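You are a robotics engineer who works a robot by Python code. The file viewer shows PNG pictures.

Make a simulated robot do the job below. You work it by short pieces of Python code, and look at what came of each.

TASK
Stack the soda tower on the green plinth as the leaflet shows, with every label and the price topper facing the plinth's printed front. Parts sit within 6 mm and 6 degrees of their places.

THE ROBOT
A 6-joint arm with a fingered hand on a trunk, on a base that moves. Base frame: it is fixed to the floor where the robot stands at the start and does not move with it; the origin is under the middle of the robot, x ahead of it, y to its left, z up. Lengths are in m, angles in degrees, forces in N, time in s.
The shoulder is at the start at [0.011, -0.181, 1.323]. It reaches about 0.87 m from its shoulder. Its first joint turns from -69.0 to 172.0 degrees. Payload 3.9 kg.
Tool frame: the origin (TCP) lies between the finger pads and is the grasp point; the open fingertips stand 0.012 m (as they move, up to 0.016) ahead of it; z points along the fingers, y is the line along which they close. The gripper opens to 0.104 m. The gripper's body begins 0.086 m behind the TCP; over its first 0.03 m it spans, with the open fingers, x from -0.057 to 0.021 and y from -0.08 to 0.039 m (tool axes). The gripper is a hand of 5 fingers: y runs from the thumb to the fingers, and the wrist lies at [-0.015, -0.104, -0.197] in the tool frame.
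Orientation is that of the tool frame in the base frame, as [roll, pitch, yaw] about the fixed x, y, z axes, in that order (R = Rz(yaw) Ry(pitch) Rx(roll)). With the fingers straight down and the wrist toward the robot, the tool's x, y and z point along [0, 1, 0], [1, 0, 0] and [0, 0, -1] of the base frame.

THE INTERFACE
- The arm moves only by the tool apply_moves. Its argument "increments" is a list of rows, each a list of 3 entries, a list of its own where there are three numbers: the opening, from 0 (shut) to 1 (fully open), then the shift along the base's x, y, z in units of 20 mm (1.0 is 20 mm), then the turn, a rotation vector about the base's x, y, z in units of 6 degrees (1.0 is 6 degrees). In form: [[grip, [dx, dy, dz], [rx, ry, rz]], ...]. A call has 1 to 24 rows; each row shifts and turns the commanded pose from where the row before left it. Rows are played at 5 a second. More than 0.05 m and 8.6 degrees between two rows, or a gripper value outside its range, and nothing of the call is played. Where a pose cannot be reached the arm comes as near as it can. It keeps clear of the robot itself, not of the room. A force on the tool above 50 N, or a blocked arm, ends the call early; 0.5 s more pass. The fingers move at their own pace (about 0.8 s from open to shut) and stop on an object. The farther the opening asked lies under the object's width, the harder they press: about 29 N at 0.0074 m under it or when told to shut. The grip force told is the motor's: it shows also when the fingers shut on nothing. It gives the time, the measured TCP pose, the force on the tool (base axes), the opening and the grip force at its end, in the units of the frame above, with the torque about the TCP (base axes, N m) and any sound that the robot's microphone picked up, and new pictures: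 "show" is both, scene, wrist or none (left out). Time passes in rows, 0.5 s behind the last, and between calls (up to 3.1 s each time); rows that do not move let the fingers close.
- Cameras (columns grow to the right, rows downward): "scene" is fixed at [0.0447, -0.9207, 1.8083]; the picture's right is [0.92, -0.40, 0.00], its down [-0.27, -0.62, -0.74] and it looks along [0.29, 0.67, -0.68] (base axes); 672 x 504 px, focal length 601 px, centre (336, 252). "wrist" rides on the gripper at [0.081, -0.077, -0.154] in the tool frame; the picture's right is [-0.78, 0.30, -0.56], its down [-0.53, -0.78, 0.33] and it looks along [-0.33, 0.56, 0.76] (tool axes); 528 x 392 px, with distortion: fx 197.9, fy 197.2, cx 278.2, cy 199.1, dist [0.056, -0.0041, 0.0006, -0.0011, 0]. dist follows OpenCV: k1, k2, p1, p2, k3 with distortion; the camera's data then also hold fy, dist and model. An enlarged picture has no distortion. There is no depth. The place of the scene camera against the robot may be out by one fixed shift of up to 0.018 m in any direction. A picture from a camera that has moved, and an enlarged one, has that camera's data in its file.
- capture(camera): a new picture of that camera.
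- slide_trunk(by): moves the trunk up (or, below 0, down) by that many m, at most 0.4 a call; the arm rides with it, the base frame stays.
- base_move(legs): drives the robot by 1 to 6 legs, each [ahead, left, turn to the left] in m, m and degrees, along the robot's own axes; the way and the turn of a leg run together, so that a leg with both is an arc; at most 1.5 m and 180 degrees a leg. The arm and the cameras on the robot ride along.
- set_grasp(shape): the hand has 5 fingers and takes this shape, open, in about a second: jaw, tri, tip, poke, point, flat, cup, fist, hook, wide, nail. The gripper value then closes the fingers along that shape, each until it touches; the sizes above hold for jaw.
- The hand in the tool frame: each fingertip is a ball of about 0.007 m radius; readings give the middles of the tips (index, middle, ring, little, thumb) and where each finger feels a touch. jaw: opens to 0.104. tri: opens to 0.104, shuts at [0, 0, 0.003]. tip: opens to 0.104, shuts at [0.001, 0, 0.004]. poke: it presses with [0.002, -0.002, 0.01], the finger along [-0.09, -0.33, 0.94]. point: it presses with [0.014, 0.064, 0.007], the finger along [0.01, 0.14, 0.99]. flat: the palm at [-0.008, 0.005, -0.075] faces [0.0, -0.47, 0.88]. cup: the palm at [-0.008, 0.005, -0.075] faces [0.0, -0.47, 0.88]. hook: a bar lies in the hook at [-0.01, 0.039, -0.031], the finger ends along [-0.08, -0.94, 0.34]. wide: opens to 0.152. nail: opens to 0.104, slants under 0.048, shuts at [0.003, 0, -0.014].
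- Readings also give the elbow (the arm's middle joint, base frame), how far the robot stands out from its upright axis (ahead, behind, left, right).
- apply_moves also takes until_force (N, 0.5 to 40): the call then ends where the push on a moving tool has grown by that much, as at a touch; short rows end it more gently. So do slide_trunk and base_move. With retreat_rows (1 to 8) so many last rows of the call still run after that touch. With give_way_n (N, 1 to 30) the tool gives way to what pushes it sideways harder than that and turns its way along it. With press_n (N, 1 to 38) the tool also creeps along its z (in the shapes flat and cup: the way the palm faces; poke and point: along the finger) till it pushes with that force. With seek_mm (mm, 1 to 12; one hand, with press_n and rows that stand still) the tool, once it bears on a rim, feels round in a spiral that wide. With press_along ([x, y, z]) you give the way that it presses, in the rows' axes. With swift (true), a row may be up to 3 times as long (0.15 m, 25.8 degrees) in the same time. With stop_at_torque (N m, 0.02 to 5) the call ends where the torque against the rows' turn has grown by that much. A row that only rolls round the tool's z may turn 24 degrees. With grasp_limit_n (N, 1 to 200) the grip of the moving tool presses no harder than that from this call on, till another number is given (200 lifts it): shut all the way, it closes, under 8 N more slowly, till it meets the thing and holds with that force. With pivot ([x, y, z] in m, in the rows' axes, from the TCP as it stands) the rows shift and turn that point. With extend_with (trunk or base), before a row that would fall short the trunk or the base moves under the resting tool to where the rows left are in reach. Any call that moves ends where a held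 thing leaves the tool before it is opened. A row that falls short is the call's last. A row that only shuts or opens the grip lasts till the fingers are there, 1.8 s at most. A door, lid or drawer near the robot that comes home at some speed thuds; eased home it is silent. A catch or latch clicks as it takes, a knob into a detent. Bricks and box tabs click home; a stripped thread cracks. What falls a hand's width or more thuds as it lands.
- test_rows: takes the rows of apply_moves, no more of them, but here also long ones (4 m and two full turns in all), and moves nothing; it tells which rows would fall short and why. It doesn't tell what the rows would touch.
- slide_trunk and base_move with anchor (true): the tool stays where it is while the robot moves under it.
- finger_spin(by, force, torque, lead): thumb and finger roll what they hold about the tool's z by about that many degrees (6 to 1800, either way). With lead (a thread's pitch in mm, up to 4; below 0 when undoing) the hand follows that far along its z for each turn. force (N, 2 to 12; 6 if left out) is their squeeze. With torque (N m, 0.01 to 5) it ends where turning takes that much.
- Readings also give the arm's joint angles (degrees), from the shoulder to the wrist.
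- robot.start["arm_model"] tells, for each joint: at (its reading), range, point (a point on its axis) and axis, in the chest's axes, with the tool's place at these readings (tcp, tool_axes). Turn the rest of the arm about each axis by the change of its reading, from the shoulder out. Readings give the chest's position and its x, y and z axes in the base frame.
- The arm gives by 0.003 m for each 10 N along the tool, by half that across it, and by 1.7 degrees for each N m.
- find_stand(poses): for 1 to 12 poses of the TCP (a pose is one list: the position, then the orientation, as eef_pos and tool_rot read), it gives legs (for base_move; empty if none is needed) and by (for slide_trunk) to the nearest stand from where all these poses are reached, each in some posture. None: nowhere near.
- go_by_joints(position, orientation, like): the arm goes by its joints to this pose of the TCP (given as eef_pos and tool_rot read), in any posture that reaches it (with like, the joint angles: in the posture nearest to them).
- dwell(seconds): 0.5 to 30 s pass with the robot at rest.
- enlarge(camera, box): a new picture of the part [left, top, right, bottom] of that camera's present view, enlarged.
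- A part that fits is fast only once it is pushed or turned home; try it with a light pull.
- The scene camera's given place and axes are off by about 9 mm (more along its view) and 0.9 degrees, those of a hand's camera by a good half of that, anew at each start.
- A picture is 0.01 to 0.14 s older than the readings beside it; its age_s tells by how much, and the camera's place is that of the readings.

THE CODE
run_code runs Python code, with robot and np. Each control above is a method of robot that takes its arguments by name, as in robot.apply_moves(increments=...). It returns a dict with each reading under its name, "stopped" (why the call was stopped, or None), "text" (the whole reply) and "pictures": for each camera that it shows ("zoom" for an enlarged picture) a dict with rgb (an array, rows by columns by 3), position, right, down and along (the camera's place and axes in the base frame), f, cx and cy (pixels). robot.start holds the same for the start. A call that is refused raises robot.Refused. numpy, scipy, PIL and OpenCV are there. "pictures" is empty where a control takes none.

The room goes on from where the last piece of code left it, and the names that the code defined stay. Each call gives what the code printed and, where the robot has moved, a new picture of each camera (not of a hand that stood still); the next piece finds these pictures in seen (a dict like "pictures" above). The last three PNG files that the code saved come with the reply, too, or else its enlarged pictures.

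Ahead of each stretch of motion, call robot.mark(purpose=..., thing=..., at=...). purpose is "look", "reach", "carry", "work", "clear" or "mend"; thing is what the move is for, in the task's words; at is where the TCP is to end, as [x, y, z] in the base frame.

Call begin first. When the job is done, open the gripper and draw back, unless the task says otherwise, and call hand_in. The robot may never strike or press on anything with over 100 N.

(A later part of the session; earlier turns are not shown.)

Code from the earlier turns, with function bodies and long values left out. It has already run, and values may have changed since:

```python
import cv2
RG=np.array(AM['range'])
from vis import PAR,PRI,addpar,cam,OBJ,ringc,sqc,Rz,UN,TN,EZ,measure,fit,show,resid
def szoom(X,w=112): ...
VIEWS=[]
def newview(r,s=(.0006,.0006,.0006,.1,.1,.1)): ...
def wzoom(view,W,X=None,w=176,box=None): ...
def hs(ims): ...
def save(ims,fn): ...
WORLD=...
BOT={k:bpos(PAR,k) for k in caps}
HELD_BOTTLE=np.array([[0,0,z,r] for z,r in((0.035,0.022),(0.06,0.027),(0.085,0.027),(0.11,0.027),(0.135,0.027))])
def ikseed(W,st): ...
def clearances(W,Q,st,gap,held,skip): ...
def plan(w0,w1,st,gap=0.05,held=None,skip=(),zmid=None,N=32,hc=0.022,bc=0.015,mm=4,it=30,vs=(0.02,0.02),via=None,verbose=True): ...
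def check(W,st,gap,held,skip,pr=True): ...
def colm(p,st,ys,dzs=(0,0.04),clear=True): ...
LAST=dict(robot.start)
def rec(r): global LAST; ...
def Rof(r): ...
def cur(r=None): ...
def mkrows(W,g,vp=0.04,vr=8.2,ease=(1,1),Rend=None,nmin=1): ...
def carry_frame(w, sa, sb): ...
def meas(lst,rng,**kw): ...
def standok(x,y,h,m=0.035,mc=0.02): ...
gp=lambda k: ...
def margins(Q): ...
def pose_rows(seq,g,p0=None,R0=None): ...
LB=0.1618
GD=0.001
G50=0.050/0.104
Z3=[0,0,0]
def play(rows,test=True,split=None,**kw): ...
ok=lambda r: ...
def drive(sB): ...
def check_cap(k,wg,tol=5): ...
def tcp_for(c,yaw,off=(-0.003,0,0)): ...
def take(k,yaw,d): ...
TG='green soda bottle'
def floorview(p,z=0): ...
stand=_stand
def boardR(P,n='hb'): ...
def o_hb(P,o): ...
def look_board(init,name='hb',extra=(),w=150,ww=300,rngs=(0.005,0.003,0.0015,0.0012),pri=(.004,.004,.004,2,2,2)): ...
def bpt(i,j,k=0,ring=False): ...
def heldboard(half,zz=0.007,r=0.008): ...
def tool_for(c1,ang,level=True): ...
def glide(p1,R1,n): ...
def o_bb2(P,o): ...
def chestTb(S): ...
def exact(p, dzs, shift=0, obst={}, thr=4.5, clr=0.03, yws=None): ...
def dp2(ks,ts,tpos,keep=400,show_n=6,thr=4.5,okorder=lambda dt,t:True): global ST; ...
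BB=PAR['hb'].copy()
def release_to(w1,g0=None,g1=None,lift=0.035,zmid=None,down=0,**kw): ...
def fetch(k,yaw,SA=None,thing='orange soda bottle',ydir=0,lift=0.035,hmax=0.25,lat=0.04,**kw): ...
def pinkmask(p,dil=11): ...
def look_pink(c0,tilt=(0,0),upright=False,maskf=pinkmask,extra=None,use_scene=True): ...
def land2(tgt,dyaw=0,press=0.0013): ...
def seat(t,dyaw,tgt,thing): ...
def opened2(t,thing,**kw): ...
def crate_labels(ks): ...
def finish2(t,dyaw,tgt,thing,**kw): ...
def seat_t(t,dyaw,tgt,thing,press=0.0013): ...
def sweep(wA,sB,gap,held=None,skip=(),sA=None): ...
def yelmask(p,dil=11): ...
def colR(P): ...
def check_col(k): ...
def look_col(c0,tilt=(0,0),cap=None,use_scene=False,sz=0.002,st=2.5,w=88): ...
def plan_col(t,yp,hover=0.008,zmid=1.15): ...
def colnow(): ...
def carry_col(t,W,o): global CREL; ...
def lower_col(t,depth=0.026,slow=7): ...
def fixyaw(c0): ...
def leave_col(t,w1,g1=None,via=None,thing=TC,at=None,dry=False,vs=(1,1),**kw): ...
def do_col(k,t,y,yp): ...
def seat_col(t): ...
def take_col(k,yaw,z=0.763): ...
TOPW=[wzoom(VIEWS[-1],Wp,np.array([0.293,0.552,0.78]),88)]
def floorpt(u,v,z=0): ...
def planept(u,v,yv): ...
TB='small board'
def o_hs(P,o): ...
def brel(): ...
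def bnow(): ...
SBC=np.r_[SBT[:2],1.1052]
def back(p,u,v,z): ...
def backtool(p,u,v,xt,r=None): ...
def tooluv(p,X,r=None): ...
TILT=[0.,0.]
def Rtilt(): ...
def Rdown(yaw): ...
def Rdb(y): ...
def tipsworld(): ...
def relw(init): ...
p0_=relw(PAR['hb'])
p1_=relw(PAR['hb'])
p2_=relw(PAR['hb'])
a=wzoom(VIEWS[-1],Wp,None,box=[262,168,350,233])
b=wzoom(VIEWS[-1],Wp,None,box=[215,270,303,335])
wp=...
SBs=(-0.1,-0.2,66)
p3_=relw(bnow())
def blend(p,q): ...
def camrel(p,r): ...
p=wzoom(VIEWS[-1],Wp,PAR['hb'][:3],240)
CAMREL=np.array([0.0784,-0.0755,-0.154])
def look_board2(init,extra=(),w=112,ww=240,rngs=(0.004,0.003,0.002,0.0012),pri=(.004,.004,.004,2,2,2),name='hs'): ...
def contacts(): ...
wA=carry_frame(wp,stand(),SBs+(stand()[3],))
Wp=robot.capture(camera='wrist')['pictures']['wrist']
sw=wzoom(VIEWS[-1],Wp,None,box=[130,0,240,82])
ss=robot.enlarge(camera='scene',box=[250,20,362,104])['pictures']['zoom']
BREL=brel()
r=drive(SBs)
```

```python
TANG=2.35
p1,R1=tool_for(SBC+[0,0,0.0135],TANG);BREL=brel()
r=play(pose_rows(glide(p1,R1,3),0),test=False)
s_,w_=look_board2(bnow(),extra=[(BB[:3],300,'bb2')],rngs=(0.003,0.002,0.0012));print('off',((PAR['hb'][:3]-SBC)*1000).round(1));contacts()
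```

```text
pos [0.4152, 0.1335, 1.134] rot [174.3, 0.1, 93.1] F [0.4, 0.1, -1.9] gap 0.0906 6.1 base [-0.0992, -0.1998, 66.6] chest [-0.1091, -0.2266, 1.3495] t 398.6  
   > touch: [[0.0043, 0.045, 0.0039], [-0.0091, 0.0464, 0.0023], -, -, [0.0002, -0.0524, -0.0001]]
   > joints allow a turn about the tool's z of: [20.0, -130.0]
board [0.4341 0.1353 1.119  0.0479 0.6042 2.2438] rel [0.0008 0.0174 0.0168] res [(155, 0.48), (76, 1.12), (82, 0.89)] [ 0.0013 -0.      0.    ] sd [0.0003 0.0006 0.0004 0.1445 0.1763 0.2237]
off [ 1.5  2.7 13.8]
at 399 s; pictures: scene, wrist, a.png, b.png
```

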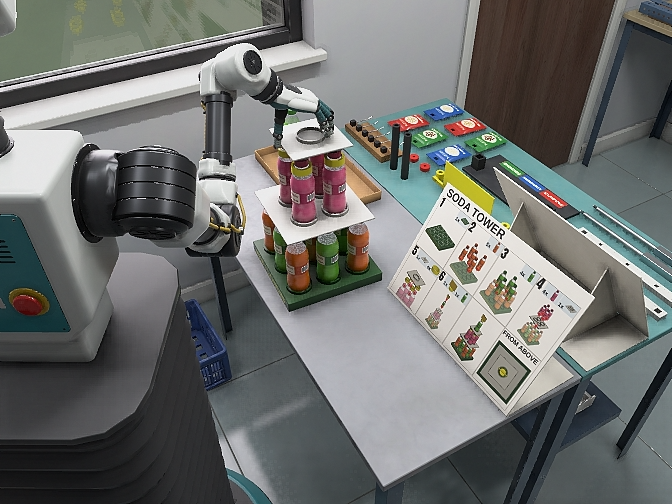

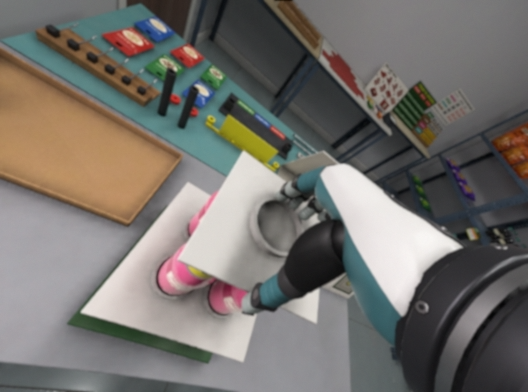

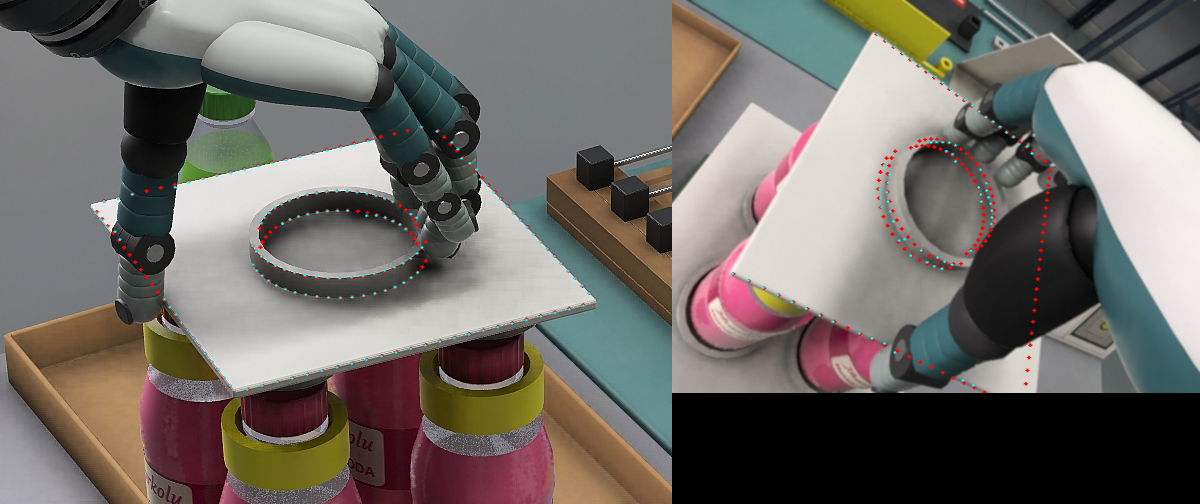

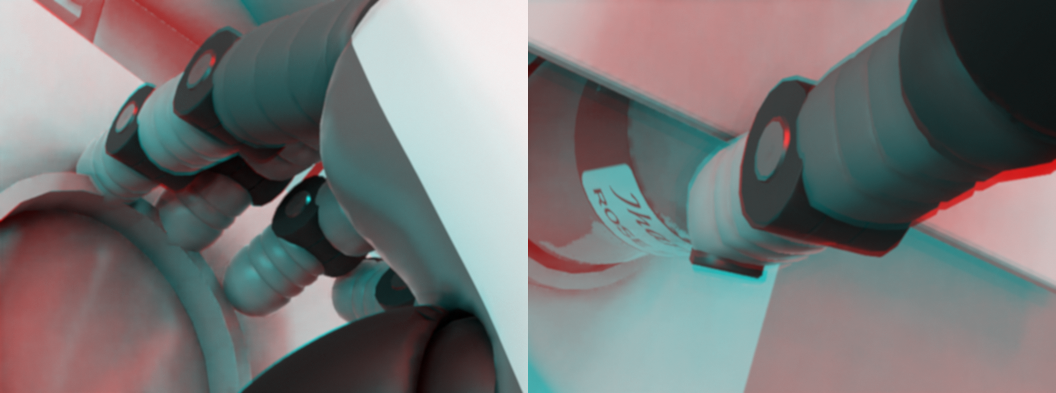

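```python
def o_hs(P,o):
    R=boardR(P);h,s=P['sbdim'];ri,ro,rh=P['ring'];c=P['hb'][:3];L=[]
    for (X,T,D,N,k),(X2,T2,D2,N2,k2) in zip(sqc(c,s,s,R,0,pol=0),sqc(c-R[:,2]*0.0008,s,s,R,0,pol=1)):
        v=o-X.mean(0);f=v@N[0]/np.linalg.norm(v)
        L.append((X2,T2,D2,N2,0) if f>0.2 else (X,T,D,N,0))
    return L+ringc(c+R@[0,0,rh],ri,ro,rh,R)
OBJ['hs']=o_hs
def nothand(p):
    hsv=cv2.cvtColor(p['rgb'],cv2.COLOR_RGB2HSV);m=((hsv[...,2]<45)|((hsv[...,0]>85)&(hsv[...,0]<105)&(hsv[...,1]>90)&(hsv[...,2]<130))).astype(np.uint8);m=cv2.dilate(cv2.morphologyEx(m,cv2.MORPH_OPEN,np.ones((15,15),np.uint8)),np.ones((13,13),np.uint8))
    return lambda uv,X:m[np.clip(uv[:,1].astype(int),0,m.shape[0]-1),np.clip(uv[:,0].astype(int),0,m.shape[1]-1)]==0
def look_board3(inits,extra=(),w=112,ww=220):
    Wp=robot.capture(camera='wrist')['pictures']['wrist'];newview(LAST,(.002,.002,.002,.2,.2,.2));vn=VIEWS[-1][0];c=np.array(inits[0][:3])
    s_=szoom(c,w);p=wzoom(VIEWS[-1],Wp,c,ww);ref=[(wzoom(VIEWS[-1],Wp,X,w_),n) for X,w_,n in extra];res=[]
    lst=[(s_,'hs',nothand(s_)),(p,'hs',nothand(p))]+ref
    for init in inits:
      for k in (0,1):
        PAR[vn][:]=0;PAR[vn][:3]=k*(np.array(LAST['eef_pos'])+Rof(LAST)@CAMREL-Wp['position']);addpar('hb',init,(.005,.005,.005,2,2,2))
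        for rng in (0.004,0.003,0.002,0.0012): O=meas(lst,rng,thr=3);fit(O,['hb',vn],it=2)
        res.append((sum(np.exp(-resid(o,PAR)**2/2).sum() for o in O),PAR['hb'].copy(),PAR[vn].copy()))
    res.sort(key=lambda e:-e[0])
    for e in res: print(round(e[0]),e[1],e[2][:3])
    PAR['hb'],PAR[vn]=res[0][1:];O=meas(lst,0.001,thr=3);sd=fit(O,['hb',vn],it=3)
    print('board',PAR['hb'],'rel',Rof(LAST).T@(PAR['hb'][:3]-LAST['eef_pos']),'res',[(len(o['idx']),round(float(np.median(np.abs(resid(o,PAR)))),2)) for o in O],PAR[vn][:3],'sd',sd['hb'])
    save([show(s_,['hs'],O,s=1),show(p,['hs'],O,s=1)],'a.png')
    if ref: save(show(ref[0][0],[ref[0][1]],O,s=2),'b.png')
ini=[np.r_[np.array(LAST['eef_pos'])+Rof(LAST)@np.array(v),PAR['hb'][3:]] for v in ([-0.0041,0.0165,0.0128],[-0.0052,0.0166,0.0142],[-0.002,0.0165,0.015])]
look_board3(ini,extra=[(BB[:3],300,'bb2')]);print('off',((PAR['hb'][:3]-SBC)*1000).round(1))
```

```text
243 [ 0.433   0.1325  1.1206 -0.2051  1.0672  2.5007] [ 0.0007 -0.     -0.0008]
243 [ 0.433   0.1325  1.1206 -0.2098  1.0829  2.5052] [ 0.0007 -0.0001 -0.0009]
243 [ 0.433   0.1325  1.1206 -0.1986  1.0813  2.5102] [ 0.0006 -0.0001 -0.0008]
239 [ 0.433   0.1326  1.1206 -0.1859  1.0437  2.4853] [ 0.0006  0.     -0.0006]
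239 [ 0.433   0.1324  1.1207 -0.1957  1.0603  2.4909] [ 0.0006 -0.0001 -0.0007]
228 [ 0.4332  0.1329  1.1204 -0.1265  0.9335  2.4024] [0.0006 0.0004 0.0002]
board [ 0.433   0.1325  1.1206 -0.2086  1.0755  2.5068] rel [-0.0019  0.0163  0.0151] res [(137, 0.37), (92, 0.3), (86, 0.55)] [ 0.0007 -0.     -0.0009] sd [0.0003 0.0006 0.0004 0.1254 0.1464 0.1704]
off [ 0.3 -0.  15.4]
at 399 s; pictures: a.png, b.png
```

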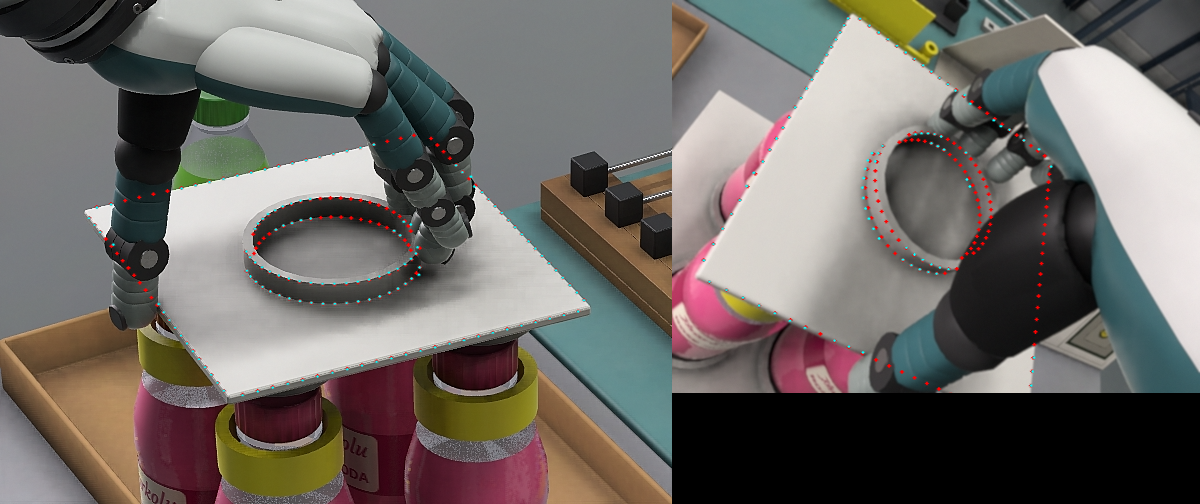

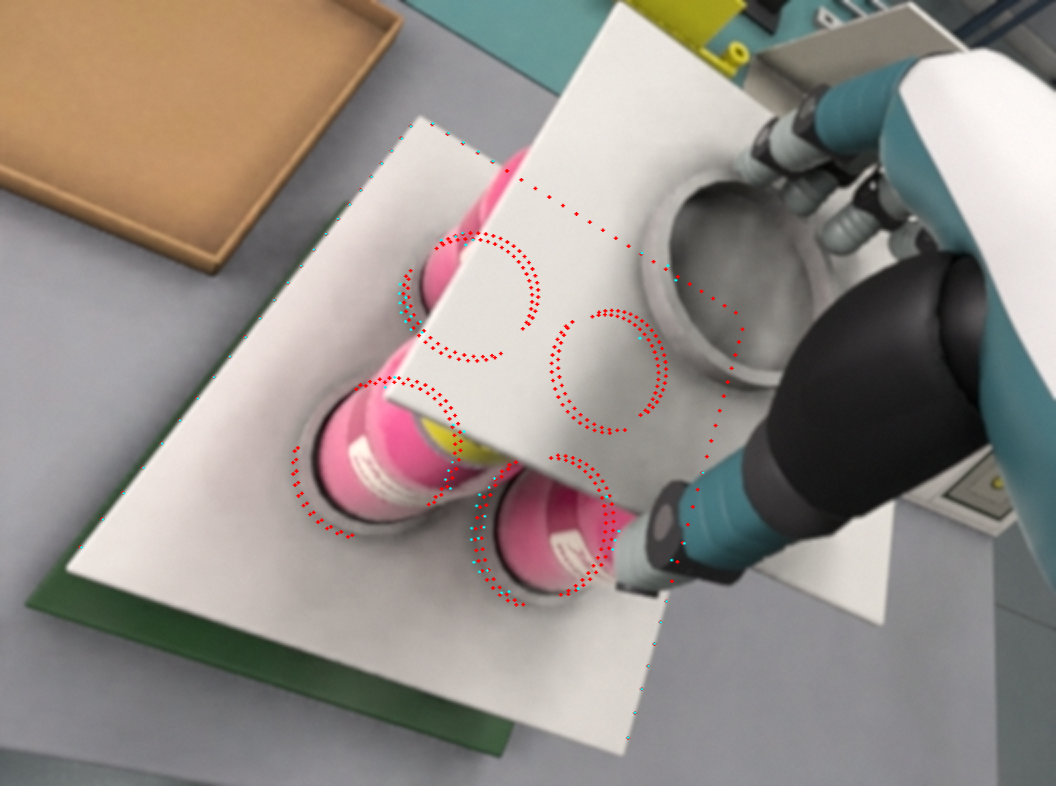

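```python
BREL=brel();z0=LAST['eef_pos'][2]
rows=[[0,[-0.015,0,-0.15],[0.02,-0.09,0]],[0,[0,0,-0.15],Z3]]+[[0,[0,0,-0.075],Z3]]*8
r=play(rows,test=False,until_force=2.2);print('went down',(z0-r['eef_pos'][2])*1000)
b=bnow();look_board3([b,b+[0,-0.002,0.002,0,0,0],np.r_[SBC,0,0,TANG]],extra=[(BB[:3],300,'bb2')]);print('off',((PAR['hb'][:3]-SBC)*1000).round(1))
```

```text
pos [0.4146, 0.1323, 1.1173] rot [173.6, 0.1, 93.0] F [0.3, 0.1, -0.5] gap 0.0905 5.2 base [-0.0992, -0.1998, 66.6] chest [-0.1095, -0.2268, 1.3495] t 401.3 STOP stopped in row 10: the force on the tool changed by as much as was asked; the commanded pose now lies on the row's line, as far along as the tool got
   > touch: [[0.004, 0.0447, 0.0025], [-0.0097, 0.0459, 0.0035], -, -, [0.0002, -0.0526, 0.0004]]
   > joints allow a turn about the tool's z of: [30.0, -130.0]
   > stopped in row 10: the force on the tool changed by as much as was asked; the commanded pose now lies on the row's line, as far along as the tool got
went down 16.69999999999994
255 [0.4326 0.1315 1.105  0.1089 0.1497 2.533 ] [-0.0001  0.0004 -0.    ]
253 [0.4325 0.1315 1.1051 0.0927 0.1366 2.5298] [-0.0001  0.0003 -0.0001]
253 [0.4326 0.1316 1.105  0.1136 0.1402 2.5352] [-0.0001  0.0004 -0.0001]
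252 [0.4326 0.1316 1.105  0.1116 0.1326 2.5329] [-0.      0.0005 -0.0001]
246 [0.4326 0.1316 1.105  0.1148 0.0785 2.5101] [-0.0002  0.0004  0.0005]
237 [ 0.4327  0.1316  1.105   0.144  -0.0386  2.4344] [-0.0002  0.0004  0.0008]
board [0.4326 0.1316 1.105  0.1118 0.1467 2.5329] rel [-0.0016  0.0165  0.0142] res [(139, 0.37), (101, 0.45), (93, 0.58)] [-0.      0.0005 -0.0002] sd [0.0002 0.0005 0.0004 0.1346 0.1559 0.1748]
off [-0.  -0.9 -0.2]
at 401 s; pictures: scene, wrist, a.png, b.png
```

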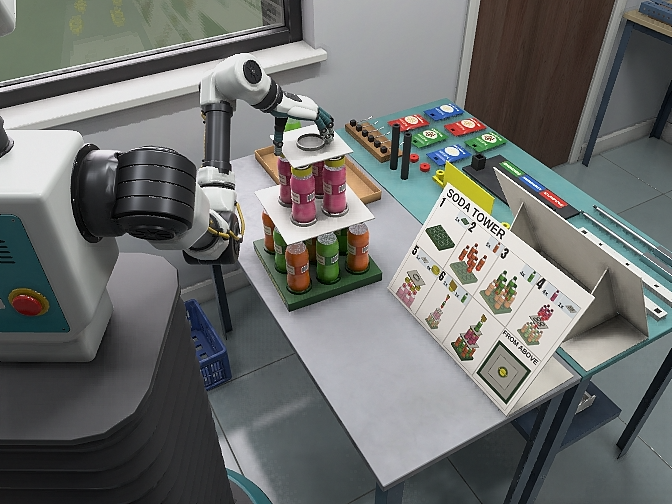

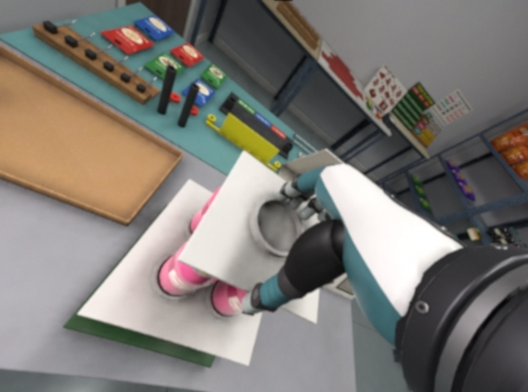

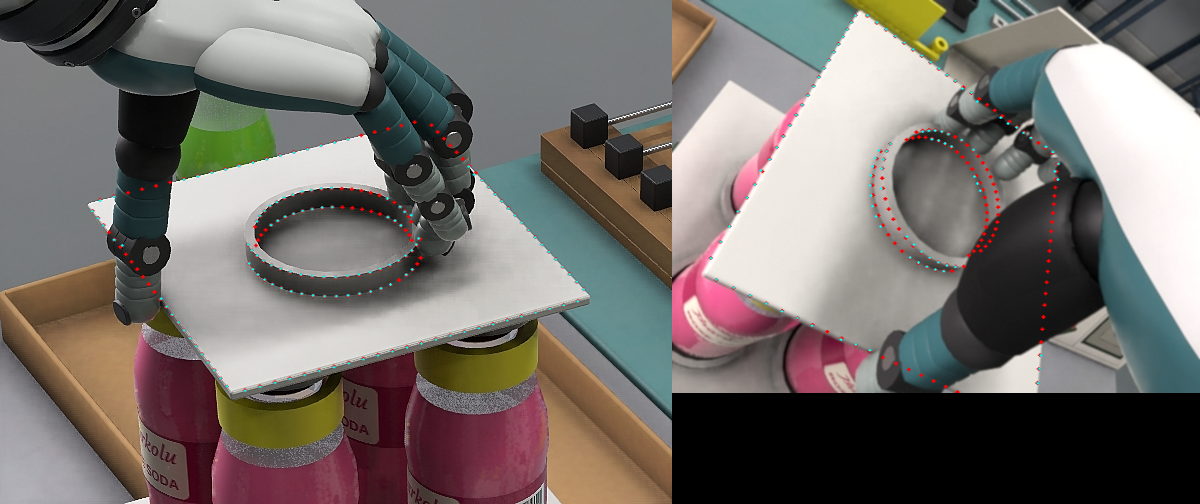

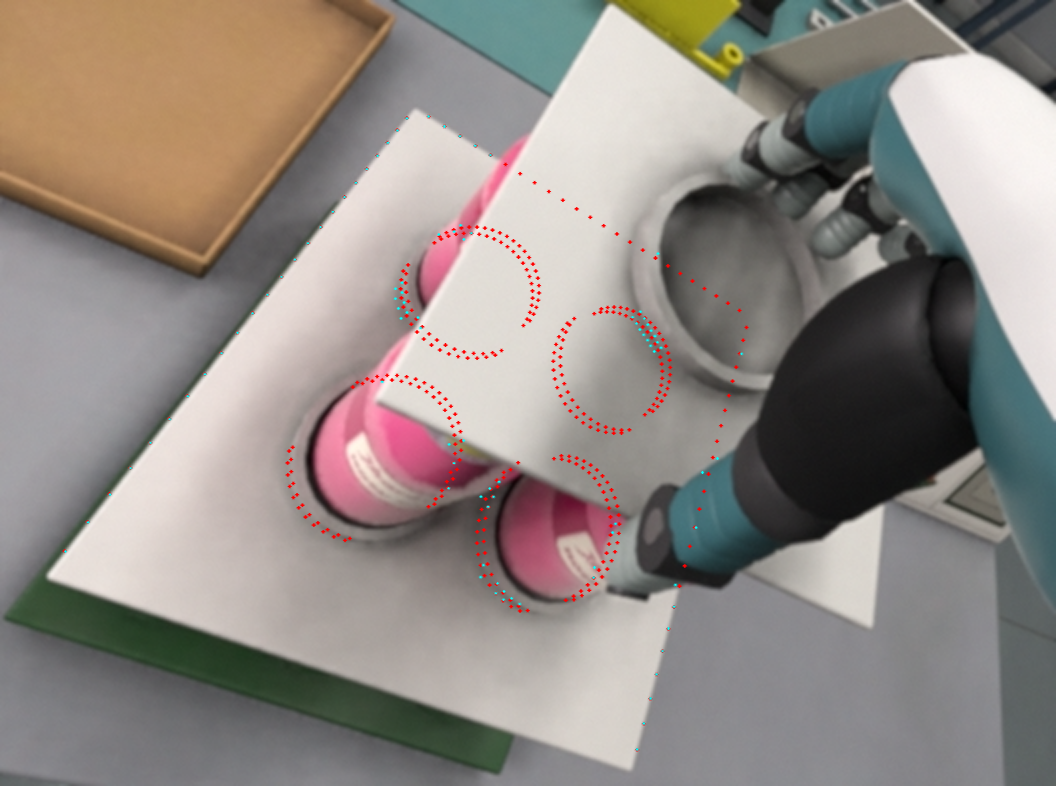

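```python
robot.mark(purpose='clear',thing=TB,at=(np.array(LAST['eef_pos'])+[0,0,0.04]).tolist())
GWo=0.114/0.152
r=play([[float(v/0.152),Z3,Z3] for v in (0.094,0.099,0.104,0.109,0.114)],test=False)
b=PAR['hb'].copy();look_board3([b],extra=[(BB[:3],300,'bb2')]);SB2=PAR['hb'].copy();print('off',((SB2[:3]-SBC)*1000).round(1));print(tipsworld())
def ray(p,u,v):
    c=cam(p);d=c['along']+(u-c['cx'])/c['f']*c['right']+(v-c['cy'])/c['f']*c['down'];return c['position'],d/np.linalg.norm(d)
def tri(L):
    A=0;b=0
    for o,d in L: M=np.eye(3)-np.outer(d,d);A=A+M;b=b+M@o
    X=np.linalg.solve(A,b);return X,[round(float(np.linalg.norm(np.cross(X-o,d))),4) for o,d in L]
print('sill corner',tri([ray(ss,461,196),ray(sw,293,163)]),'wall corner',tri([ray(ss,388,176),ray(sw,215,102)]))
```

```text
pos [0.4146, 0.1323, 1.1174] rot [173.6, 0.0, 93.0] F [0.4, -1.0, 0.4] gap 0.1116 0.0 base [-0.0992, -0.1998, 66.6] chest [-0.1094, -0.2268, 1.3495] t 403.0  
   > mean force: [-0.18, -0.15, -0.03]
   > joints allow a turn about the tool's z of: [30.0, -130.0]
248 [0.4324 0.1315 1.105  0.1086 0.0243 2.5817] [ 0.      0.0004 -0.0001]
242 [ 0.4326  0.1316  1.1049  0.1364 -0.0767  2.5043] [0.0001 0.0005 0.0002]
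board [0.4324 0.1315 1.105  0.1114 0.0237 2.5861] rel [-0.0018  0.0163  0.0143] res [(140, 0.42), (98, 0.36), (88, 0.58)] [ 0.      0.0004 -0.0001] sd [0.0002 0.0005 0.0004 0.1335 0.1612 0.1727]
off [-0.2 -1.1 -0.2]
[[ 43.4   7.1  12.1]
 [ 46.   -9.   13.2]
 [ 45.8 -25.8  16.8]
 [ 41.9 -40.8  36.1]
 [-81.8   1.7   0.6]]
sill corner (array([0.7842, 0.8965, 0.9402]), [0.0013, 0.0013]) wall corner (array([0.7529, 0.9287, 0.9453]), [0.0006, 0.0006])
at 403 s; pictures: scene, wrist, a.png, b.png
```

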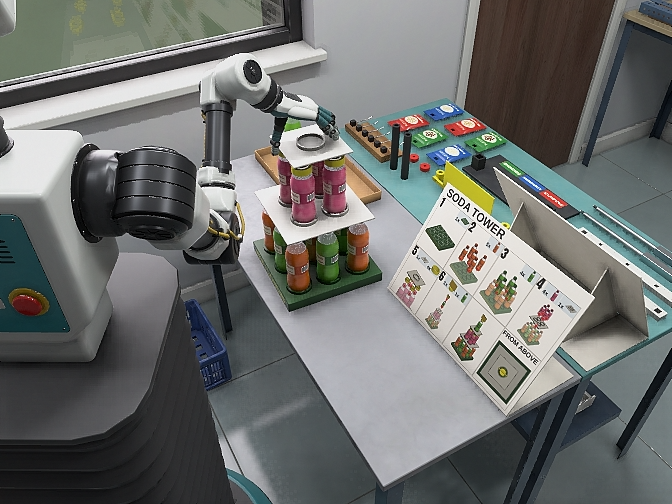

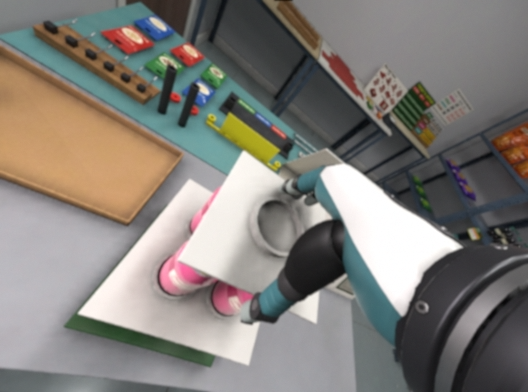

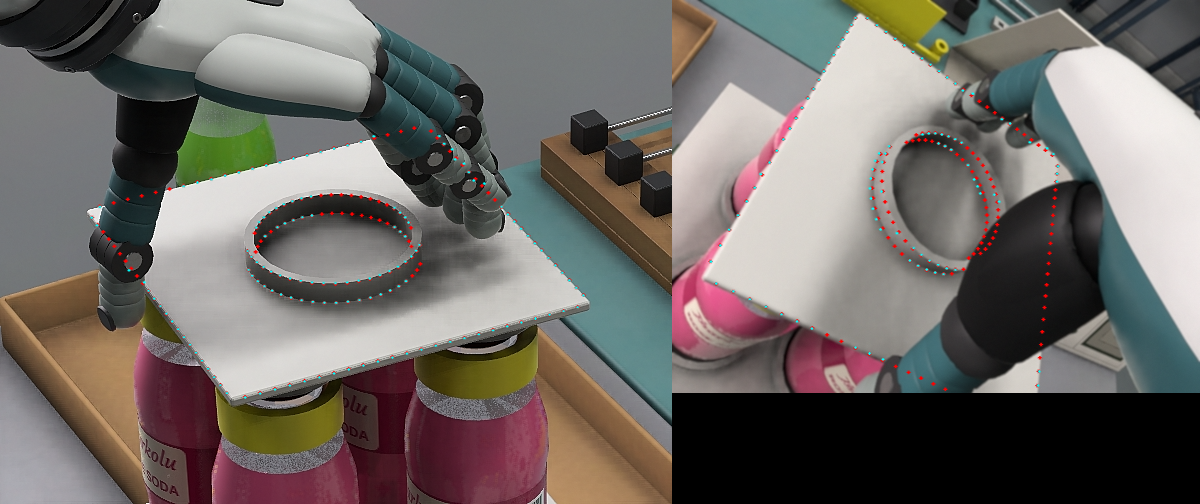

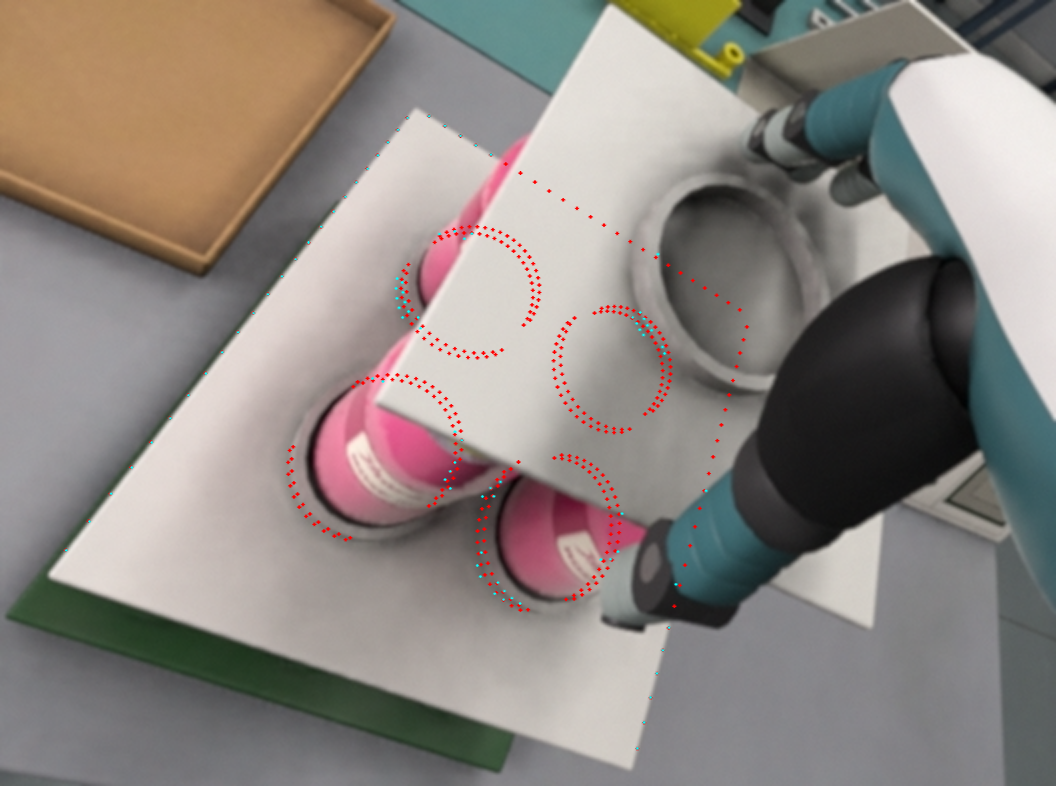

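```python
TILT[:]=[0,0]
Rw=Rz(6.0)
WORLD['wall']=('b',np.array([0.753,0.929,1.0])+Rw@[0,0.2,0],Rw,np.array([2,0.2,1.5]))
WORLD['sill']=('b',np.array([0.784,0.8965,0.925])+Rw@[-0.7,0.05,0],Rw,np.array([0.7,0.05,0.022]))
WORLD['tier2']=('b',np.r_[SB2[:2],1.103],Rz(2.5),np.array([0.0695,0.0695,0.0045]))
WORLD['ring2']=('c',tuple(SB2[:2]),0.032,1.10,1.113)
addpar('sb2',SB2,[1e-4]*6)
OBJ['sb2']=lambda P,o:o_hs({**P,'hb':P['sb2']},o)
TOPC=np.r_[(SB2[:2]+np.array([0.4330,0.1324]))/2,1.105];TPG=TOPC+[0,0,LB-GD];print(TOPC,TPG,BOT['G2'])
dz=stand()[3];ys=np.arange(0,330,15.);print('      ',ys.astype(int))
for st in [(-0.1,-0.2,66),(-0.1,-0.25,66),(-0.1,-0.25,55),(-0.1,-0.15,60),(-0.1,-0.1,60),(-0.1,-0.05,55),(-0.1,0,50),(-0.1,0.05,45),(-0.05,0.05,50),(0,0.05,55),(0.04,0.05,60),(-0.1,-0.25,75),(-0.05,-0.25,70)]:
    print('place',st,colm(TPG,st+(dz,),ys,(0,0.03)).round(0).astype(int))
for st in [(0.06,0.08,95),(0.05,0.08,85),(0.04,0.08,76),(0.0,0.08,80),(-0.03,0.08,75),(0.04,0.04,90)]:
    print('pick ',st,colm(gp('G2'),st+(dz,),ys,(0,0.04)).round(0).astype(int))
```

```text
[0.4327 0.1319 1.105 ] [0.4327 0.1319 1.2658] [0.5612 0.64   0.9093]
       [  0  15  30  45  60  75  90 105 120 135 150 165 180 195 210 225 240 255 270 285 300 315]
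place (-0.1, -0.2, 66) [-28 -26 -22 -18 -13 -10  -8  -8  -9  -9  -8  -5  -4  -4  -8 -13 -20 -26 -28 -20 -20 -20]
place (-0.1, -0.25, 66) [-20 -20 -14 -12  -8  -5  -2  -1  -1  -2  -2  -2  -2  -3  -6 -10 -13 -20 -20 -20 -20 -20]
place (-0.1, -0.25, 55) [-20 -20 -20  -2  -1   2   5   6   6   5   4   3   2   1  -1  -1 -20 -20 -20 -20 -20 -20]
place (-0.1, -0.15, 60) [-33 -29 -23 -18 -14 -11 -10 -10 -11 -12 -11  -8  -6  -7 -10 -16 -23 -29 -35 -38 -37 -36]
place (-0.1, -0.1, 60) [-38 -32 -27 -22 -18 -16 -16 -17 -18 -17 -11  -4  -1  -2  -7 -14 -23 -31 -39 -47 -55 -53]
place (-0.1, -0.05, 55) [-38 -32 -27 -22 -18 -17 -17 -19 -21 -18 -10  -3   0  -2  -8 -15 -24 -33 -41 -50 -58 -62]
place (-0.1, 0, 50) [-38 -31 -26 -22 -19 -18 -19 -22 -23 -18  -8   0   1  -2  -9 -17 -25 -34 -43 -51 -60 -20]
place (-0.1, 0.05, 45) [-36 -30 -25 -21 -19 -19 -21 -24 -24 -16  -4   2   2  -3 -10 -18 -27 -36 -45 -53 -63 -20]
place (-0.05, 0.05, 50) [-42 -36 -30 -27 -25 -26 -29 -33 -34  -2 -20 -20 -20   5   7  -4 -15 -25 -34 -42 -51 -61]
place (0, 0.05, 55) [-47 -40 -34 -30 -29 -31 -35 -41 -20 -20 -20 -20 -20 -20 -20  -1   3 -10 -20 -30 -38 -45]
place (0.04, 0.05, 60) [-49 -43 -38 -33 -32 -34 -39 -47 -56 -20 -20 -20 -20 -20 -20 -20 -20   4  -5 -17 -26 -34]
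place (-0.1, -0.25, 75) [-21 -24 -21 -17 -14 -11  -9  -8  -8  -7  -5  -1   1   0  -4 -10 -17 -22 -20 -20 -20 -20]
place (-0.05, -0.25, 70) [-30 -28 -25 -20 -15 -11  -9  -8  -8  -9  -9  -8  -6  -6  -7 -12 -18 -24 -29 -30 -20 -20]
pick  (0.06, 0.08, 95) [-20 -20 -20 -20 -20 -20  10  10   0  -9 -15 -16 -12  -3   8 -20 -20 -20 -20 -20 -20 -20]
pick  (0.05, 0.08, 85) [-20 -20 -20 -20 -20 -20 -20   6   8   0  -4  -5   1 -20 -20 -20 -20 -20 -20 -20 -20 -20]
pick  (0.04, 0.08, 76) [-20 -20 -20 -20 -20 -20 -20 -20 -20   4   6   1 -20 -20 -20 -20 -20 -20 -20 -20 -20 -20]
pick  (0.0, 0.08, 80) [-20 -20 -20 -20 -20 -20 -20 -20 -20 -20 -20 -20 -20 -20 -20 -20 -20 -20 -20 -20 -20 -20]
pick  (-0.03, 0.08, 75) [-20 -20 -20 -20 -20 -20 -20 -20 -20 -20 -20 -20 -20 -20 -20 -20 -20 -20 -20 -20 -20 -20]
pick  (0.04, 0.04, 90) [-20 -20 -20 -20 -20 -20 -20 -20   2   5   1   4 -20 -20 -20 -20 -20 -20 -20 -20 -20 -20]
at 403 s; pictures: none, as the robot has not moved
```

```python
ys=np.arange(190,275,7.5);print('      ',ys)
for st in [(0.06,0.08,95),(0.06,0.08,100),(0.06,0.08,105),(0.08,0.08,105),(0.06,0.08,112),(0.08,0.08,112),(0.08,0.08,120),(0.05,0.08,120),(0.02,0.08,110),(0.08,0.08,130)]:
    print('pick ',st,standok(*st),colm(gp('G2'),st+(dz,),ys,(0,0.04)).round(0).astype(int))
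print('      ',ys-140.5)
for st in [(-0.1,-0.25,55),(-0.1,-0.25,50),(-0.1,-0.28,55),(-0.1,-0.28,60),(-0.1,-0.22,50),(-0.1,-0.2,45),(-0.1,-0.15,40),(-0.08,-0.3,58),(-0.05,-0.3,52),(-0.1,-0.1,30)]:
    print('place',st,standok(*st),colm(TPG,st+(dz,),ys-140.5,(0,0.03)).round(0).astype(int))
Q,e=ikseed(np.array([np.r_[TPG+[0,0,0.03],y_] for y_ in (70,90,110)]),(-0.1,-0.25,55,dz));print(Q.round(1),margins(Q).round(1),RG)
```

```text
[190.  197.5 205.  212.5 220.  227.5 235.  242.5 250.  257.5 265.  272.5]
pick  (0.06, 0.08, 95) True [ -6   0   8 -20 -20 -20 -20 -20 -20 -20 -20 -20]
pick  (0.06, 0.08, 100) True [ -7  -1   5  11 -20 -20 -20 -20 -20 -20 -20 -20]
pick  (0.06, 0.08, 105) True [ -2   2   7  14   9 -20 -20 -20 -20 -20 -20 -20]
pick  (0.08, 0.08, 105) False [ -5  -2   2   8  14   9 -20 -20 -20 -20 -20 -20]
pick  (0.06, 0.08, 112) False [-12   1   5   9  12   1 -20 -20 -20 -20 -20 -20]
pick  (0.08, 0.08, 112) False [-20  -6   3   7  11  13   2 -20 -20 -20 -20 -20]
pick  (0.08, 0.08, 120) False [-20 -20 -59 -70 -75   6   8 -20 -20 -20 -20 -20]
pick  (0.05, 0.08, 120) False [-20 -58 -69  -7   6  -2 -20 -20 -20 -20 -20 -20]
pick  (0.02, 0.08, 110) True [  5   8   9 -20 -20 -20 -20 -20 -20 -20 -20 -20]
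pick  (0.08, 0.08, 130) False [-20 -20 -20 -20 -71 -92 -20 -20 -20 -20 -20 -20]
       [ 49.5  57.   64.5  72.   79.5  87.   94.5 102.  109.5 117.  124.5 132. ]
place (-0.1, -0.25, 55) True [-2 -2 -1  1  3  4  5  6  6  6  6  6]
place (-0.1, -0.25, 50) True [-20   3   3   3   3   3   3   4   4   5   7   8]
place (-0.1, -0.28, 55) True [-20 -20   5   6   7   7   7   8   8   9  11  10]
place (-0.1, -0.28, 60) True [-1  0  1  2  3  5  6  7  7  7  7  7]
place (-0.1, -0.22, 50) True [-4 -3 -1  1  2  3  4  4  5  6  5  5]
place (-0.1, -0.2, 45) True [-4 -2  0 -1 -1 -1 -1  0  1  2  3  5]
place (-0.1, -0.15, 40) True [-7 -4 -4 -4 -4 -4 -4 -3 -2 -1  1  1]
place (-0.08, -0.3, 58) True [-20 -20   4   4   5   7   7   8   9   9  10  10]
place (-0.05, -0.3, 52) True [-20 -20   0  -1  -1  -2  -2  -1  -1   0   1   2]
place (-0.1, -0.1, 30) True [-10 -11 -12 -12 -12 -12 -12 -11 -10  -8  -6  -4]
[[  77.5  -11.4    0.    47.3  -43.8 -114.3   63.4]
 [  72.1  -10.8    0.    61.3  -38.9 -110.4   43.1]
 [  69.1   -8.7    0.    71.2  -28.4 -108.7   25.4]] [[ 92.5  11.6 120.2   0.7 108.6   8.3  14.1  89.3  52.5]
 [ 97.9  12.2 125.1   4.6 128.9   8.4  19.7  85.4  59. ]
 [100.9  14.3 135.6   6.3 146.6  10.2  23.7  83.7  58.6]] [[ -66.  170.]
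 [ -23.  147.]
 [   0.    0.]
 [   2.  144.]
 [-164.  164.]
 [-115.  115.]
 [-172.  172.]]
at 403 s; pictures: none, as the robot has not moved
```

```python
SGa=(0.06,0.08,104);SGb=(-0.1,-0.28,54);yg=214.;ygp=yg-140.5
wg=tcp_for(gp('G2'),yg);whg=wg+[0,0,0.036,0]
c0=cur();up=c0+[0,0,0.04,0];print(c0)
for wv in (up,np.r_[0.43,0.12,1.18,130],np.r_[0.45,0.1,1.2,160],np.r_[0.48,0.05,1.22,177]):
    print('via',wv);check(np.array([up,wv+1e-4]),stand(),0.09,None,());wB=sweep(wv,SGa,0.06)
    W=plan(wB,whg,SGa+(dz,),0.05,via=[np.r_[(wB[:2]+whg[:2])/2,1.08,205]],vs=(0,1),it=50);print(W[::8])
```

```text
[ 0.4146  0.1323  1.1174 93.    ]
via [ 0.4146  0.1323  1.1574 93.    ]
{'ik': 0.0, 'margin': 0.321, 'arm': 0.112, 'hand': 0.031, 'held': 1.0, 'trunk': 0.135, 'dq': 0.034, 'len': 0.0, 'ztop': 1.157} at (np.int64(0), np.int64(3))
sweep arm/hand/held [0.064 0.03  1.   ] base ok True ik [0.] margin 0.3 ends [  0.266   0.656   1.157 130.4  ]
{'ik': 0.0, 'margin': 0.321, 'arm': 0.025, 'hand': 0.025, 'held': 1.0, 'trunk': 0.135, 'dq': 5.659, 'len': 0.387, 'ztop': 1.157} at (np.int64(0), np.int64(3))
[[  0.2665   0.6559   1.1574 130.4   ]
 [  0.3507   0.6889   1.0973 155.8333]
 [  0.4387   0.6864   1.0615 177.6347]
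 [  0.5144   0.6598   1.0066 196.3637]
 [  0.5587   0.6383   0.9443 214.    ]]
via [  0.43   0.12   1.18 130.  ]
{'ik': 0.0, 'margin': 0.321, 'arm': 0.099, 'hand': 0.031, 'held': 1.0, 'trunk': 0.135, 'dq': 43.779, 'len': 0.03, 'ztop': 1.18} at (np.int64(0), np.int64(3))
sweep arm/hand/held [-0.02   0.053  1.   ] base ok True ik [0.] margin 1.0 ends [  0.286   0.655   1.18  167.4  ]
{'ik': 0.0, 'margin': 1.012, 'arm': 0.025, 'hand': 0.025, 'held': 1.0, 'trunk': 0.17, 'dq': 5.252, 'len': 0.366, 'ztop': 1.18} at (np.int64(0), np.int64(3))
[[  0.2862   0.6555   1.18   167.4   ]
 [  0.3663   0.6605   1.1161 181.6335]
 [  0.4403   0.6525   1.0608 193.2506]
 [  0.5131   0.6437   1.0031 203.8648]
 [  0.5587   0.6383   0.9443 214.    ]]
via [  0.45   0.1    1.2  160.  ]
{'ik': 0.0, 'margin': 0.321, 'arm': 0.099, 'hand': 0.031, 'held': 1.0, 'trunk': 0.135, 'dq': 88.916, 'len': 0.064, 'ztop': 1.2} at (np.int64(0), np.int64(3))
sweep arm/hand/held [-0.014  0.073  1.   ] base ok True ik [0.] margin 11.4 ends [  0.314   0.652   1.2   197.4  ]
{'ik': 0.0, 'margin': 7.735, 'arm': 0.045, 'hand': 0.025, 'held': 1.0, 'trunk': 0.248, 'dq': 3.45, 'len': 0.358, 'ztop': 1.2} at (np.int64(44), np.int64(8))
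[[  0.3142   0.6517   1.2    197.4   ]
 [  0.3825   0.648    1.1361 201.55  ]
 [  0.4508   0.6443   1.0722 205.7   ]
 [  0.5175   0.6406   1.0083 209.85  ]
 [  0.5587   0.6383   0.9443 214.    ]]
via [  0.48   0.05   1.22 177.  ]
{'ik': 0.0, 'margin': -0.76, 'arm': 0.101, 'hand': 0.031, 'held': 1.0, 'trunk': 0.135, 'dq': 134.457, 'len': 0.122, 'ztop': 1.22} at (np.int64(1), np.int64(3))
sweep arm/hand/held [0.074 0.094 1.   ] base ok True ik [0.] margin 11.7 ends [  0.368   0.63    1.22  214.4  ]
{'ik': 0.0, 'margin': 3.966, 'arm': 0.046, 'hand': 0.025, 'held': 1.0, 'trunk': 0.289, 'dq': 3.142, 'len': 0.338, 'ztop': 1.22} at (np.int64(37), np.int64(8))
[[  0.3684   0.6302   1.22   214.4   ]
 [  0.413    0.6357   1.1456 212.4725]
 [  0.4671   0.6364   1.0783 211.5972]
 [  0.5234   0.6367   1.0113 212.3   ]
 [  0.5587   0.6383   0.9443 214.    ]]
at 403 s; pictures: none, as the robot has not moved
```

```python
wv=np.r_[0.48,0.05,1.21,177.]
sweep(wv,SGa,0.06)
wp=tcp_for(TPG,ygp);wph=wp+[0,0,0.034,0];sA=SGa+(dz,);sB=SGb+(dz,)
print('place margins',colm(TPG,sB,[ygp-3,ygp,ygp+3],(0,0.034)))
wA=carry_frame(wph,sA,sB);print(wA);sweep(wA,SGb,0.03,HELD_BOTTLE,skip=('G2',),sA=sA)
for via in ([np.r_[0.5,0.68,1.05,190]],[np.r_[0.45,0.7,1.1,170]]):
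    W=plan(wg+[0,0,0.045,0],wA,sA,0.03,HELD_BOTTLE,('G2',),via=via,vs=(1,0),it=60,bc=0.025);print(W[::4])
```

```text
sweep arm/hand/held [0.075 0.084 1.   ] base ok True ik [0.] margin 11.0 ends [  0.368   0.63    1.21  214.4  ]
place margins [6.3728 6.3467 6.2305]
[  0.0852   0.7554   1.2998 123.5   ]
sweep arm/hand/held [0.099 0.037 0.025] base ok True ik [0.] margin 6.8 ends [ 0.434  0.135  1.3   73.5  ]
{'ik': 0.0, 'margin': 6.111, 'arm': 0.025, 'hand': 0.037, 'held': 0.02, 'trunk': 0.171, 'dq': 11.129, 'len': 0.606, 'ztop': 1.3} at (np.int64(89), np.int64(3))
[[  0.5587   0.6383   0.9533 214.    ]
 [  0.5348   0.6444   0.9973 202.7054]
 [  0.4792   0.6586   1.0411 191.4132]
 [  0.4158   0.6745   1.0847 180.1024]
 [  0.3501   0.6908   1.1279 168.7559]
 [  0.284    0.707    1.171  157.4172]
 [  0.2177   0.7232   1.214  146.0975]
 [  0.1515   0.7393   1.2569 134.7943]
 [  0.0852   0.7554   1.2998 123.5   ]]
{'ik': 0.0, 'margin': 6.101, 'arm': 0.025, 'hand': 0.037, 'held': 0.02, 'trunk': 0.171, 'dq': 11.108, 'len': 0.606, 'ztop': 1.3} at (np.int64(89), np.int64(3))
[[  0.5587   0.6383   0.9533 214.    ]
 [  0.5349   0.6445   0.9974 202.6238]
 [  0.4794   0.6586   1.0413 191.2563]
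 [  0.416    0.6746   1.085  179.8944]
 [  0.3505   0.6908   1.1282 168.5412]
 [  0.2844   0.7071   1.1712 157.2213]
 [  0.218    0.7232   1.2141 145.9475]
 [  0.1516   0.7393   1.257  134.713 ]
 [  0.0852   0.7554   1.2998 123.5   ]]
at 403 s; pictures: none, as the robot has not moved
```

```python
c0=cur()
rows=[[GWo,[0,0,0.4],Z3],[GWo,[0,0,0.9],Z3]]+mkrows(np.array([c0+[0,0,0.026,0],c0+[0.003,-0.003,0.045,4],np.r_[0.44,0.10,1.175,130],wv]),lambda s:GWo+(0.104/0.152-GWo)*s,vp=0.035,vr=8.0,ease=(1,1))
robot.mark(purpose='reach',thing=TG,at=wg[:3].tolist())
r=play(rows)
if r is not None and ok(r):
    r=rec(robot.set_grasp(shape='jaw'));r=drive(SGa)
    if ok(r):
        W=plan(cur(),whg,stand(),0.07,via=[(cur()+whg)/2+[0,0,0.02,0]],vs=(0,1),it=50);o=check(W,stand(),0.07,None,(),pr=False)
        if o['arm']>0.015 and o['hand']>0.012 and o['margin']>2.5:
            r=play(mkrows(W,lambda s:1+(G50-1)*min(1,s*1.5),vp=0.042))
            if ok(r): d=check_cap('G2',wg);crate_labels(['G2'])
```

```text
pos [0.4804, 0.0506, 1.2109] rot [-179.7, -0.1, 177.3] F [-0.3, -0.3, -0.1] gap 0.0964 0.1 base [-0.0992, -0.1998, 66.6] chest [-0.1086, -0.2291, 1.3498] t 407.1  
   > joints allow a turn about the tool's z of: [50.0, -40.0]
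pos [0.3734, 0.6283, 1.2098] rot [-179.7, -0.1, -145.6] F [0.1, 0.6, 0.8] gap 0.0963 0.0 base [0.0616, 0.0755, 103.3] chest [0.0723, 0.0507, 1.3499] t 411.2  
gaps 0.044 0.038
{'ik': 0.0, 'margin': 8.358, 'arm': 0.044, 'hand': 0.031, 'held': 1.0, 'trunk': 0.283, 'dq': 2.829, 'len': 0.327, 'ztop': 1.21} at (np.int64(29), np.int64(8))
pos [0.5598, 0.6388, 0.9458] rot [179.9, 0.0, -146.2] F [0.0, 0.4, -0.4] gap 0.0503 0.1 base [0.0616, 0.0754, 103.3] chest [0.0731, 0.0514, 1.3495] t 416.4  
   > joints allow a turn about the tool's z of: [160.0, -10.0]
cap off (mm) [-0.  -1.3 -0.4] 57
at 416 s; pictures: scene, wrist, b.png, c.png
```

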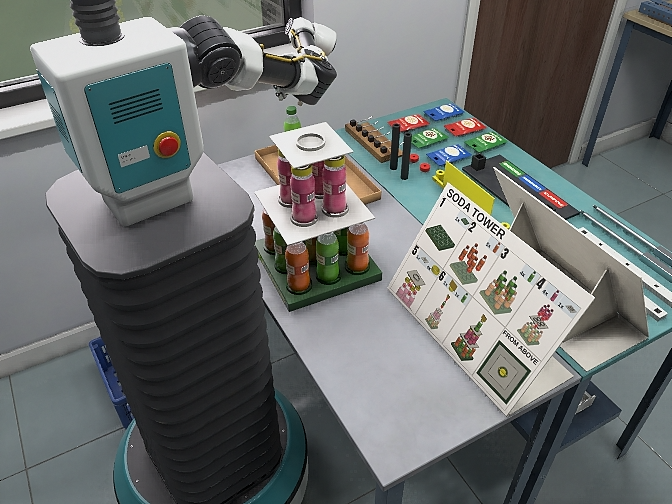

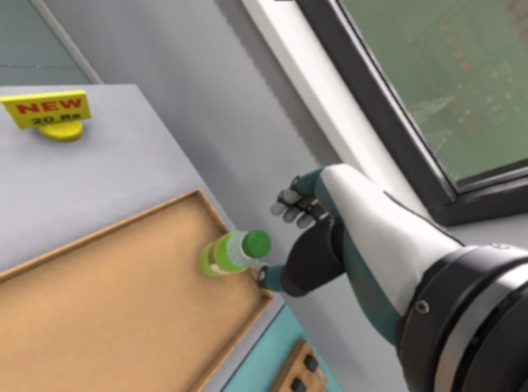

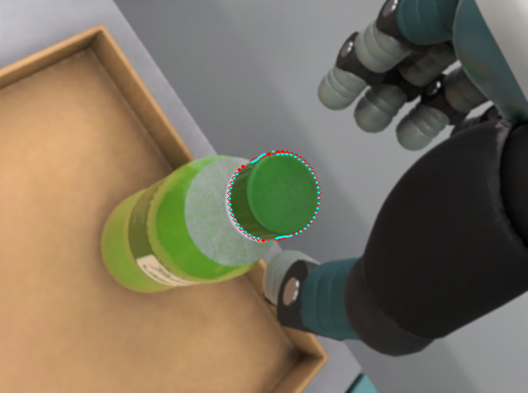

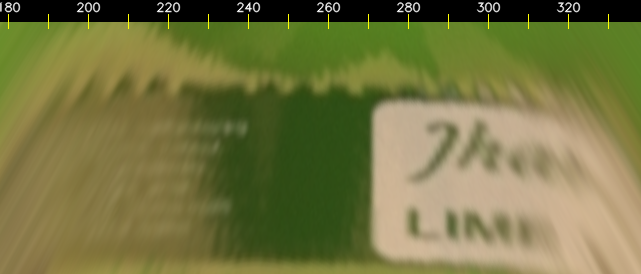

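```python
Wp=robot.capture(camera='wrist')['pictures']['wrist'];newview(LAST,(.002,.002,.002,.2,.2,.2))
TOPW.append(wzoom(VIEWS[-1],Wp,np.array([0.293,0.552,0.78]),110));save(TOPW[-1]['rgb'],'c.png')
VD=dict(VIEWS)
print(np.array([camrel(p,VD[p['view']])[0] for p in TOPW+[p0_,p1_,p2_,p3_]]))
r=take('G2',yg,d*[0.7,0.7,0]+np.r_[Rdown(yg)[:2,0]*-0.0007,0])
if ok(r):
    sB=SGb+(stand()[3],);ygp=cur()[3]-140.;wp=tcp_for(TPG,ygp);wph=wp+[0,0,0.034,0]
    wA=carry_frame(wph,stand(),sB);sweep(wA,SGb,0.03,HELD_BOTTLE)
    W=plan(cur()+[0,0,0.045,0],wA,stand(),0.03,HELD_BOTTLE,(),via=[np.r_[0.5,0.66,1.05,195]],vs=(1,0),it=60,bc=0.025);print(W[::4])
    Q,e=ikseed(W,stand());cl=clearances(W,Q,stand(),0.03,HELD_BOTTLE,());print([c.min(1).round(3)[::2] for c in cl[:3]])
```

```text
[[ 0.0807 -0.0766 -0.1536]
 [ 0.082  -0.0754 -0.1539]
 [ 0.0821 -0.0756 -0.156 ]
 [ 0.0803 -0.0764 -0.1531]
 [ 0.0808 -0.0779 -0.1538]
 [ 0.0824 -0.0768 -0.1533]
 [ 0.0782 -0.0756 -0.1541]
 [ 0.0784 -0.0755 -0.154 ]
 [ 0.0825 -0.0761 -0.1533]]
{'ik': 0.0, 'margin': 12.792, 'arm': 0.048, 'hand': 0.123, 'held': 1.0, 'trunk': 0.272, 'dq': 9.728, 'len': 0.038, 'ztop': 0.946} at (np.int64(6), np.int64(6))
pos [0.5576, 0.6386, 0.9083] rot [180.0, -0.1, -145.7] F [-0.7, 0.2, 0.1] gap 0.0228 13.1 base [0.0616, 0.0754, 103.3] chest [0.073, 0.0517, 1.3495] t 419.1  
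   > touch: [[0.0042, 0.0136, 0.0042], [-0.0098, 0.014, 0.0029], -, -, [-0.0013, -0.0146, 0.0027]]
   > joints allow a turn about the tool's z of: [150.0, -10.0]
sweep arm/hand/held [0.105 0.043 0.025] base ok True ik [0.] margin 6.8 ends [ 0.434  0.135  1.3   74.3  ]
{'ik': 0.0, 'margin': 6.455, 'arm': 0.024, 'hand': 0.043, 'held': 0.02, 'trunk': 0.176, 'dq': 10.42, 'len': 0.598, 'ztop': 1.3} at (np.int64(90), np.int64(3))
[[  0.5576   0.6386   0.9533 214.3   ]
 [  0.5347   0.6453   1.0006 203.331 ]
 [  0.4814   0.6606   1.0474 192.3389]
 [  0.4198   0.6769   1.0924 181.1083]
 [  0.3552   0.692    1.1351 169.5805]
 [  0.29     0.7066   1.1767 158.0325]
 [  0.2249   0.7212   1.218  146.5199]
 [  0.1599   0.7358   1.2589 135.0477]
 [  0.095    0.7504   1.2998 123.6   ]]
[array([0.047, 0.039, 0.039, 0.039, 0.032, 0.025, 0.029, 0.051, 0.072, 0.103, 0.137, 0.166, 0.166, 0.152, 0.137, 0.121, 0.105]), array([0.167, 0.176, 0.183, 0.176, 0.168, 0.16 , 0.149, 0.138, 0.128, 0.119, 0.11 , 0.101, 0.093, 0.085, 0.077, 0.064, 0.043]), array([0.02 , 0.044, 0.067, 0.091, 0.114, 0.137, 0.154, 0.145, 0.14 , 0.138, 0.14 , 0.135, 0.124, 0.114, 0.103, 0.093, 0.082])]
at 419 s; pictures: scene, wrist, c.png
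```

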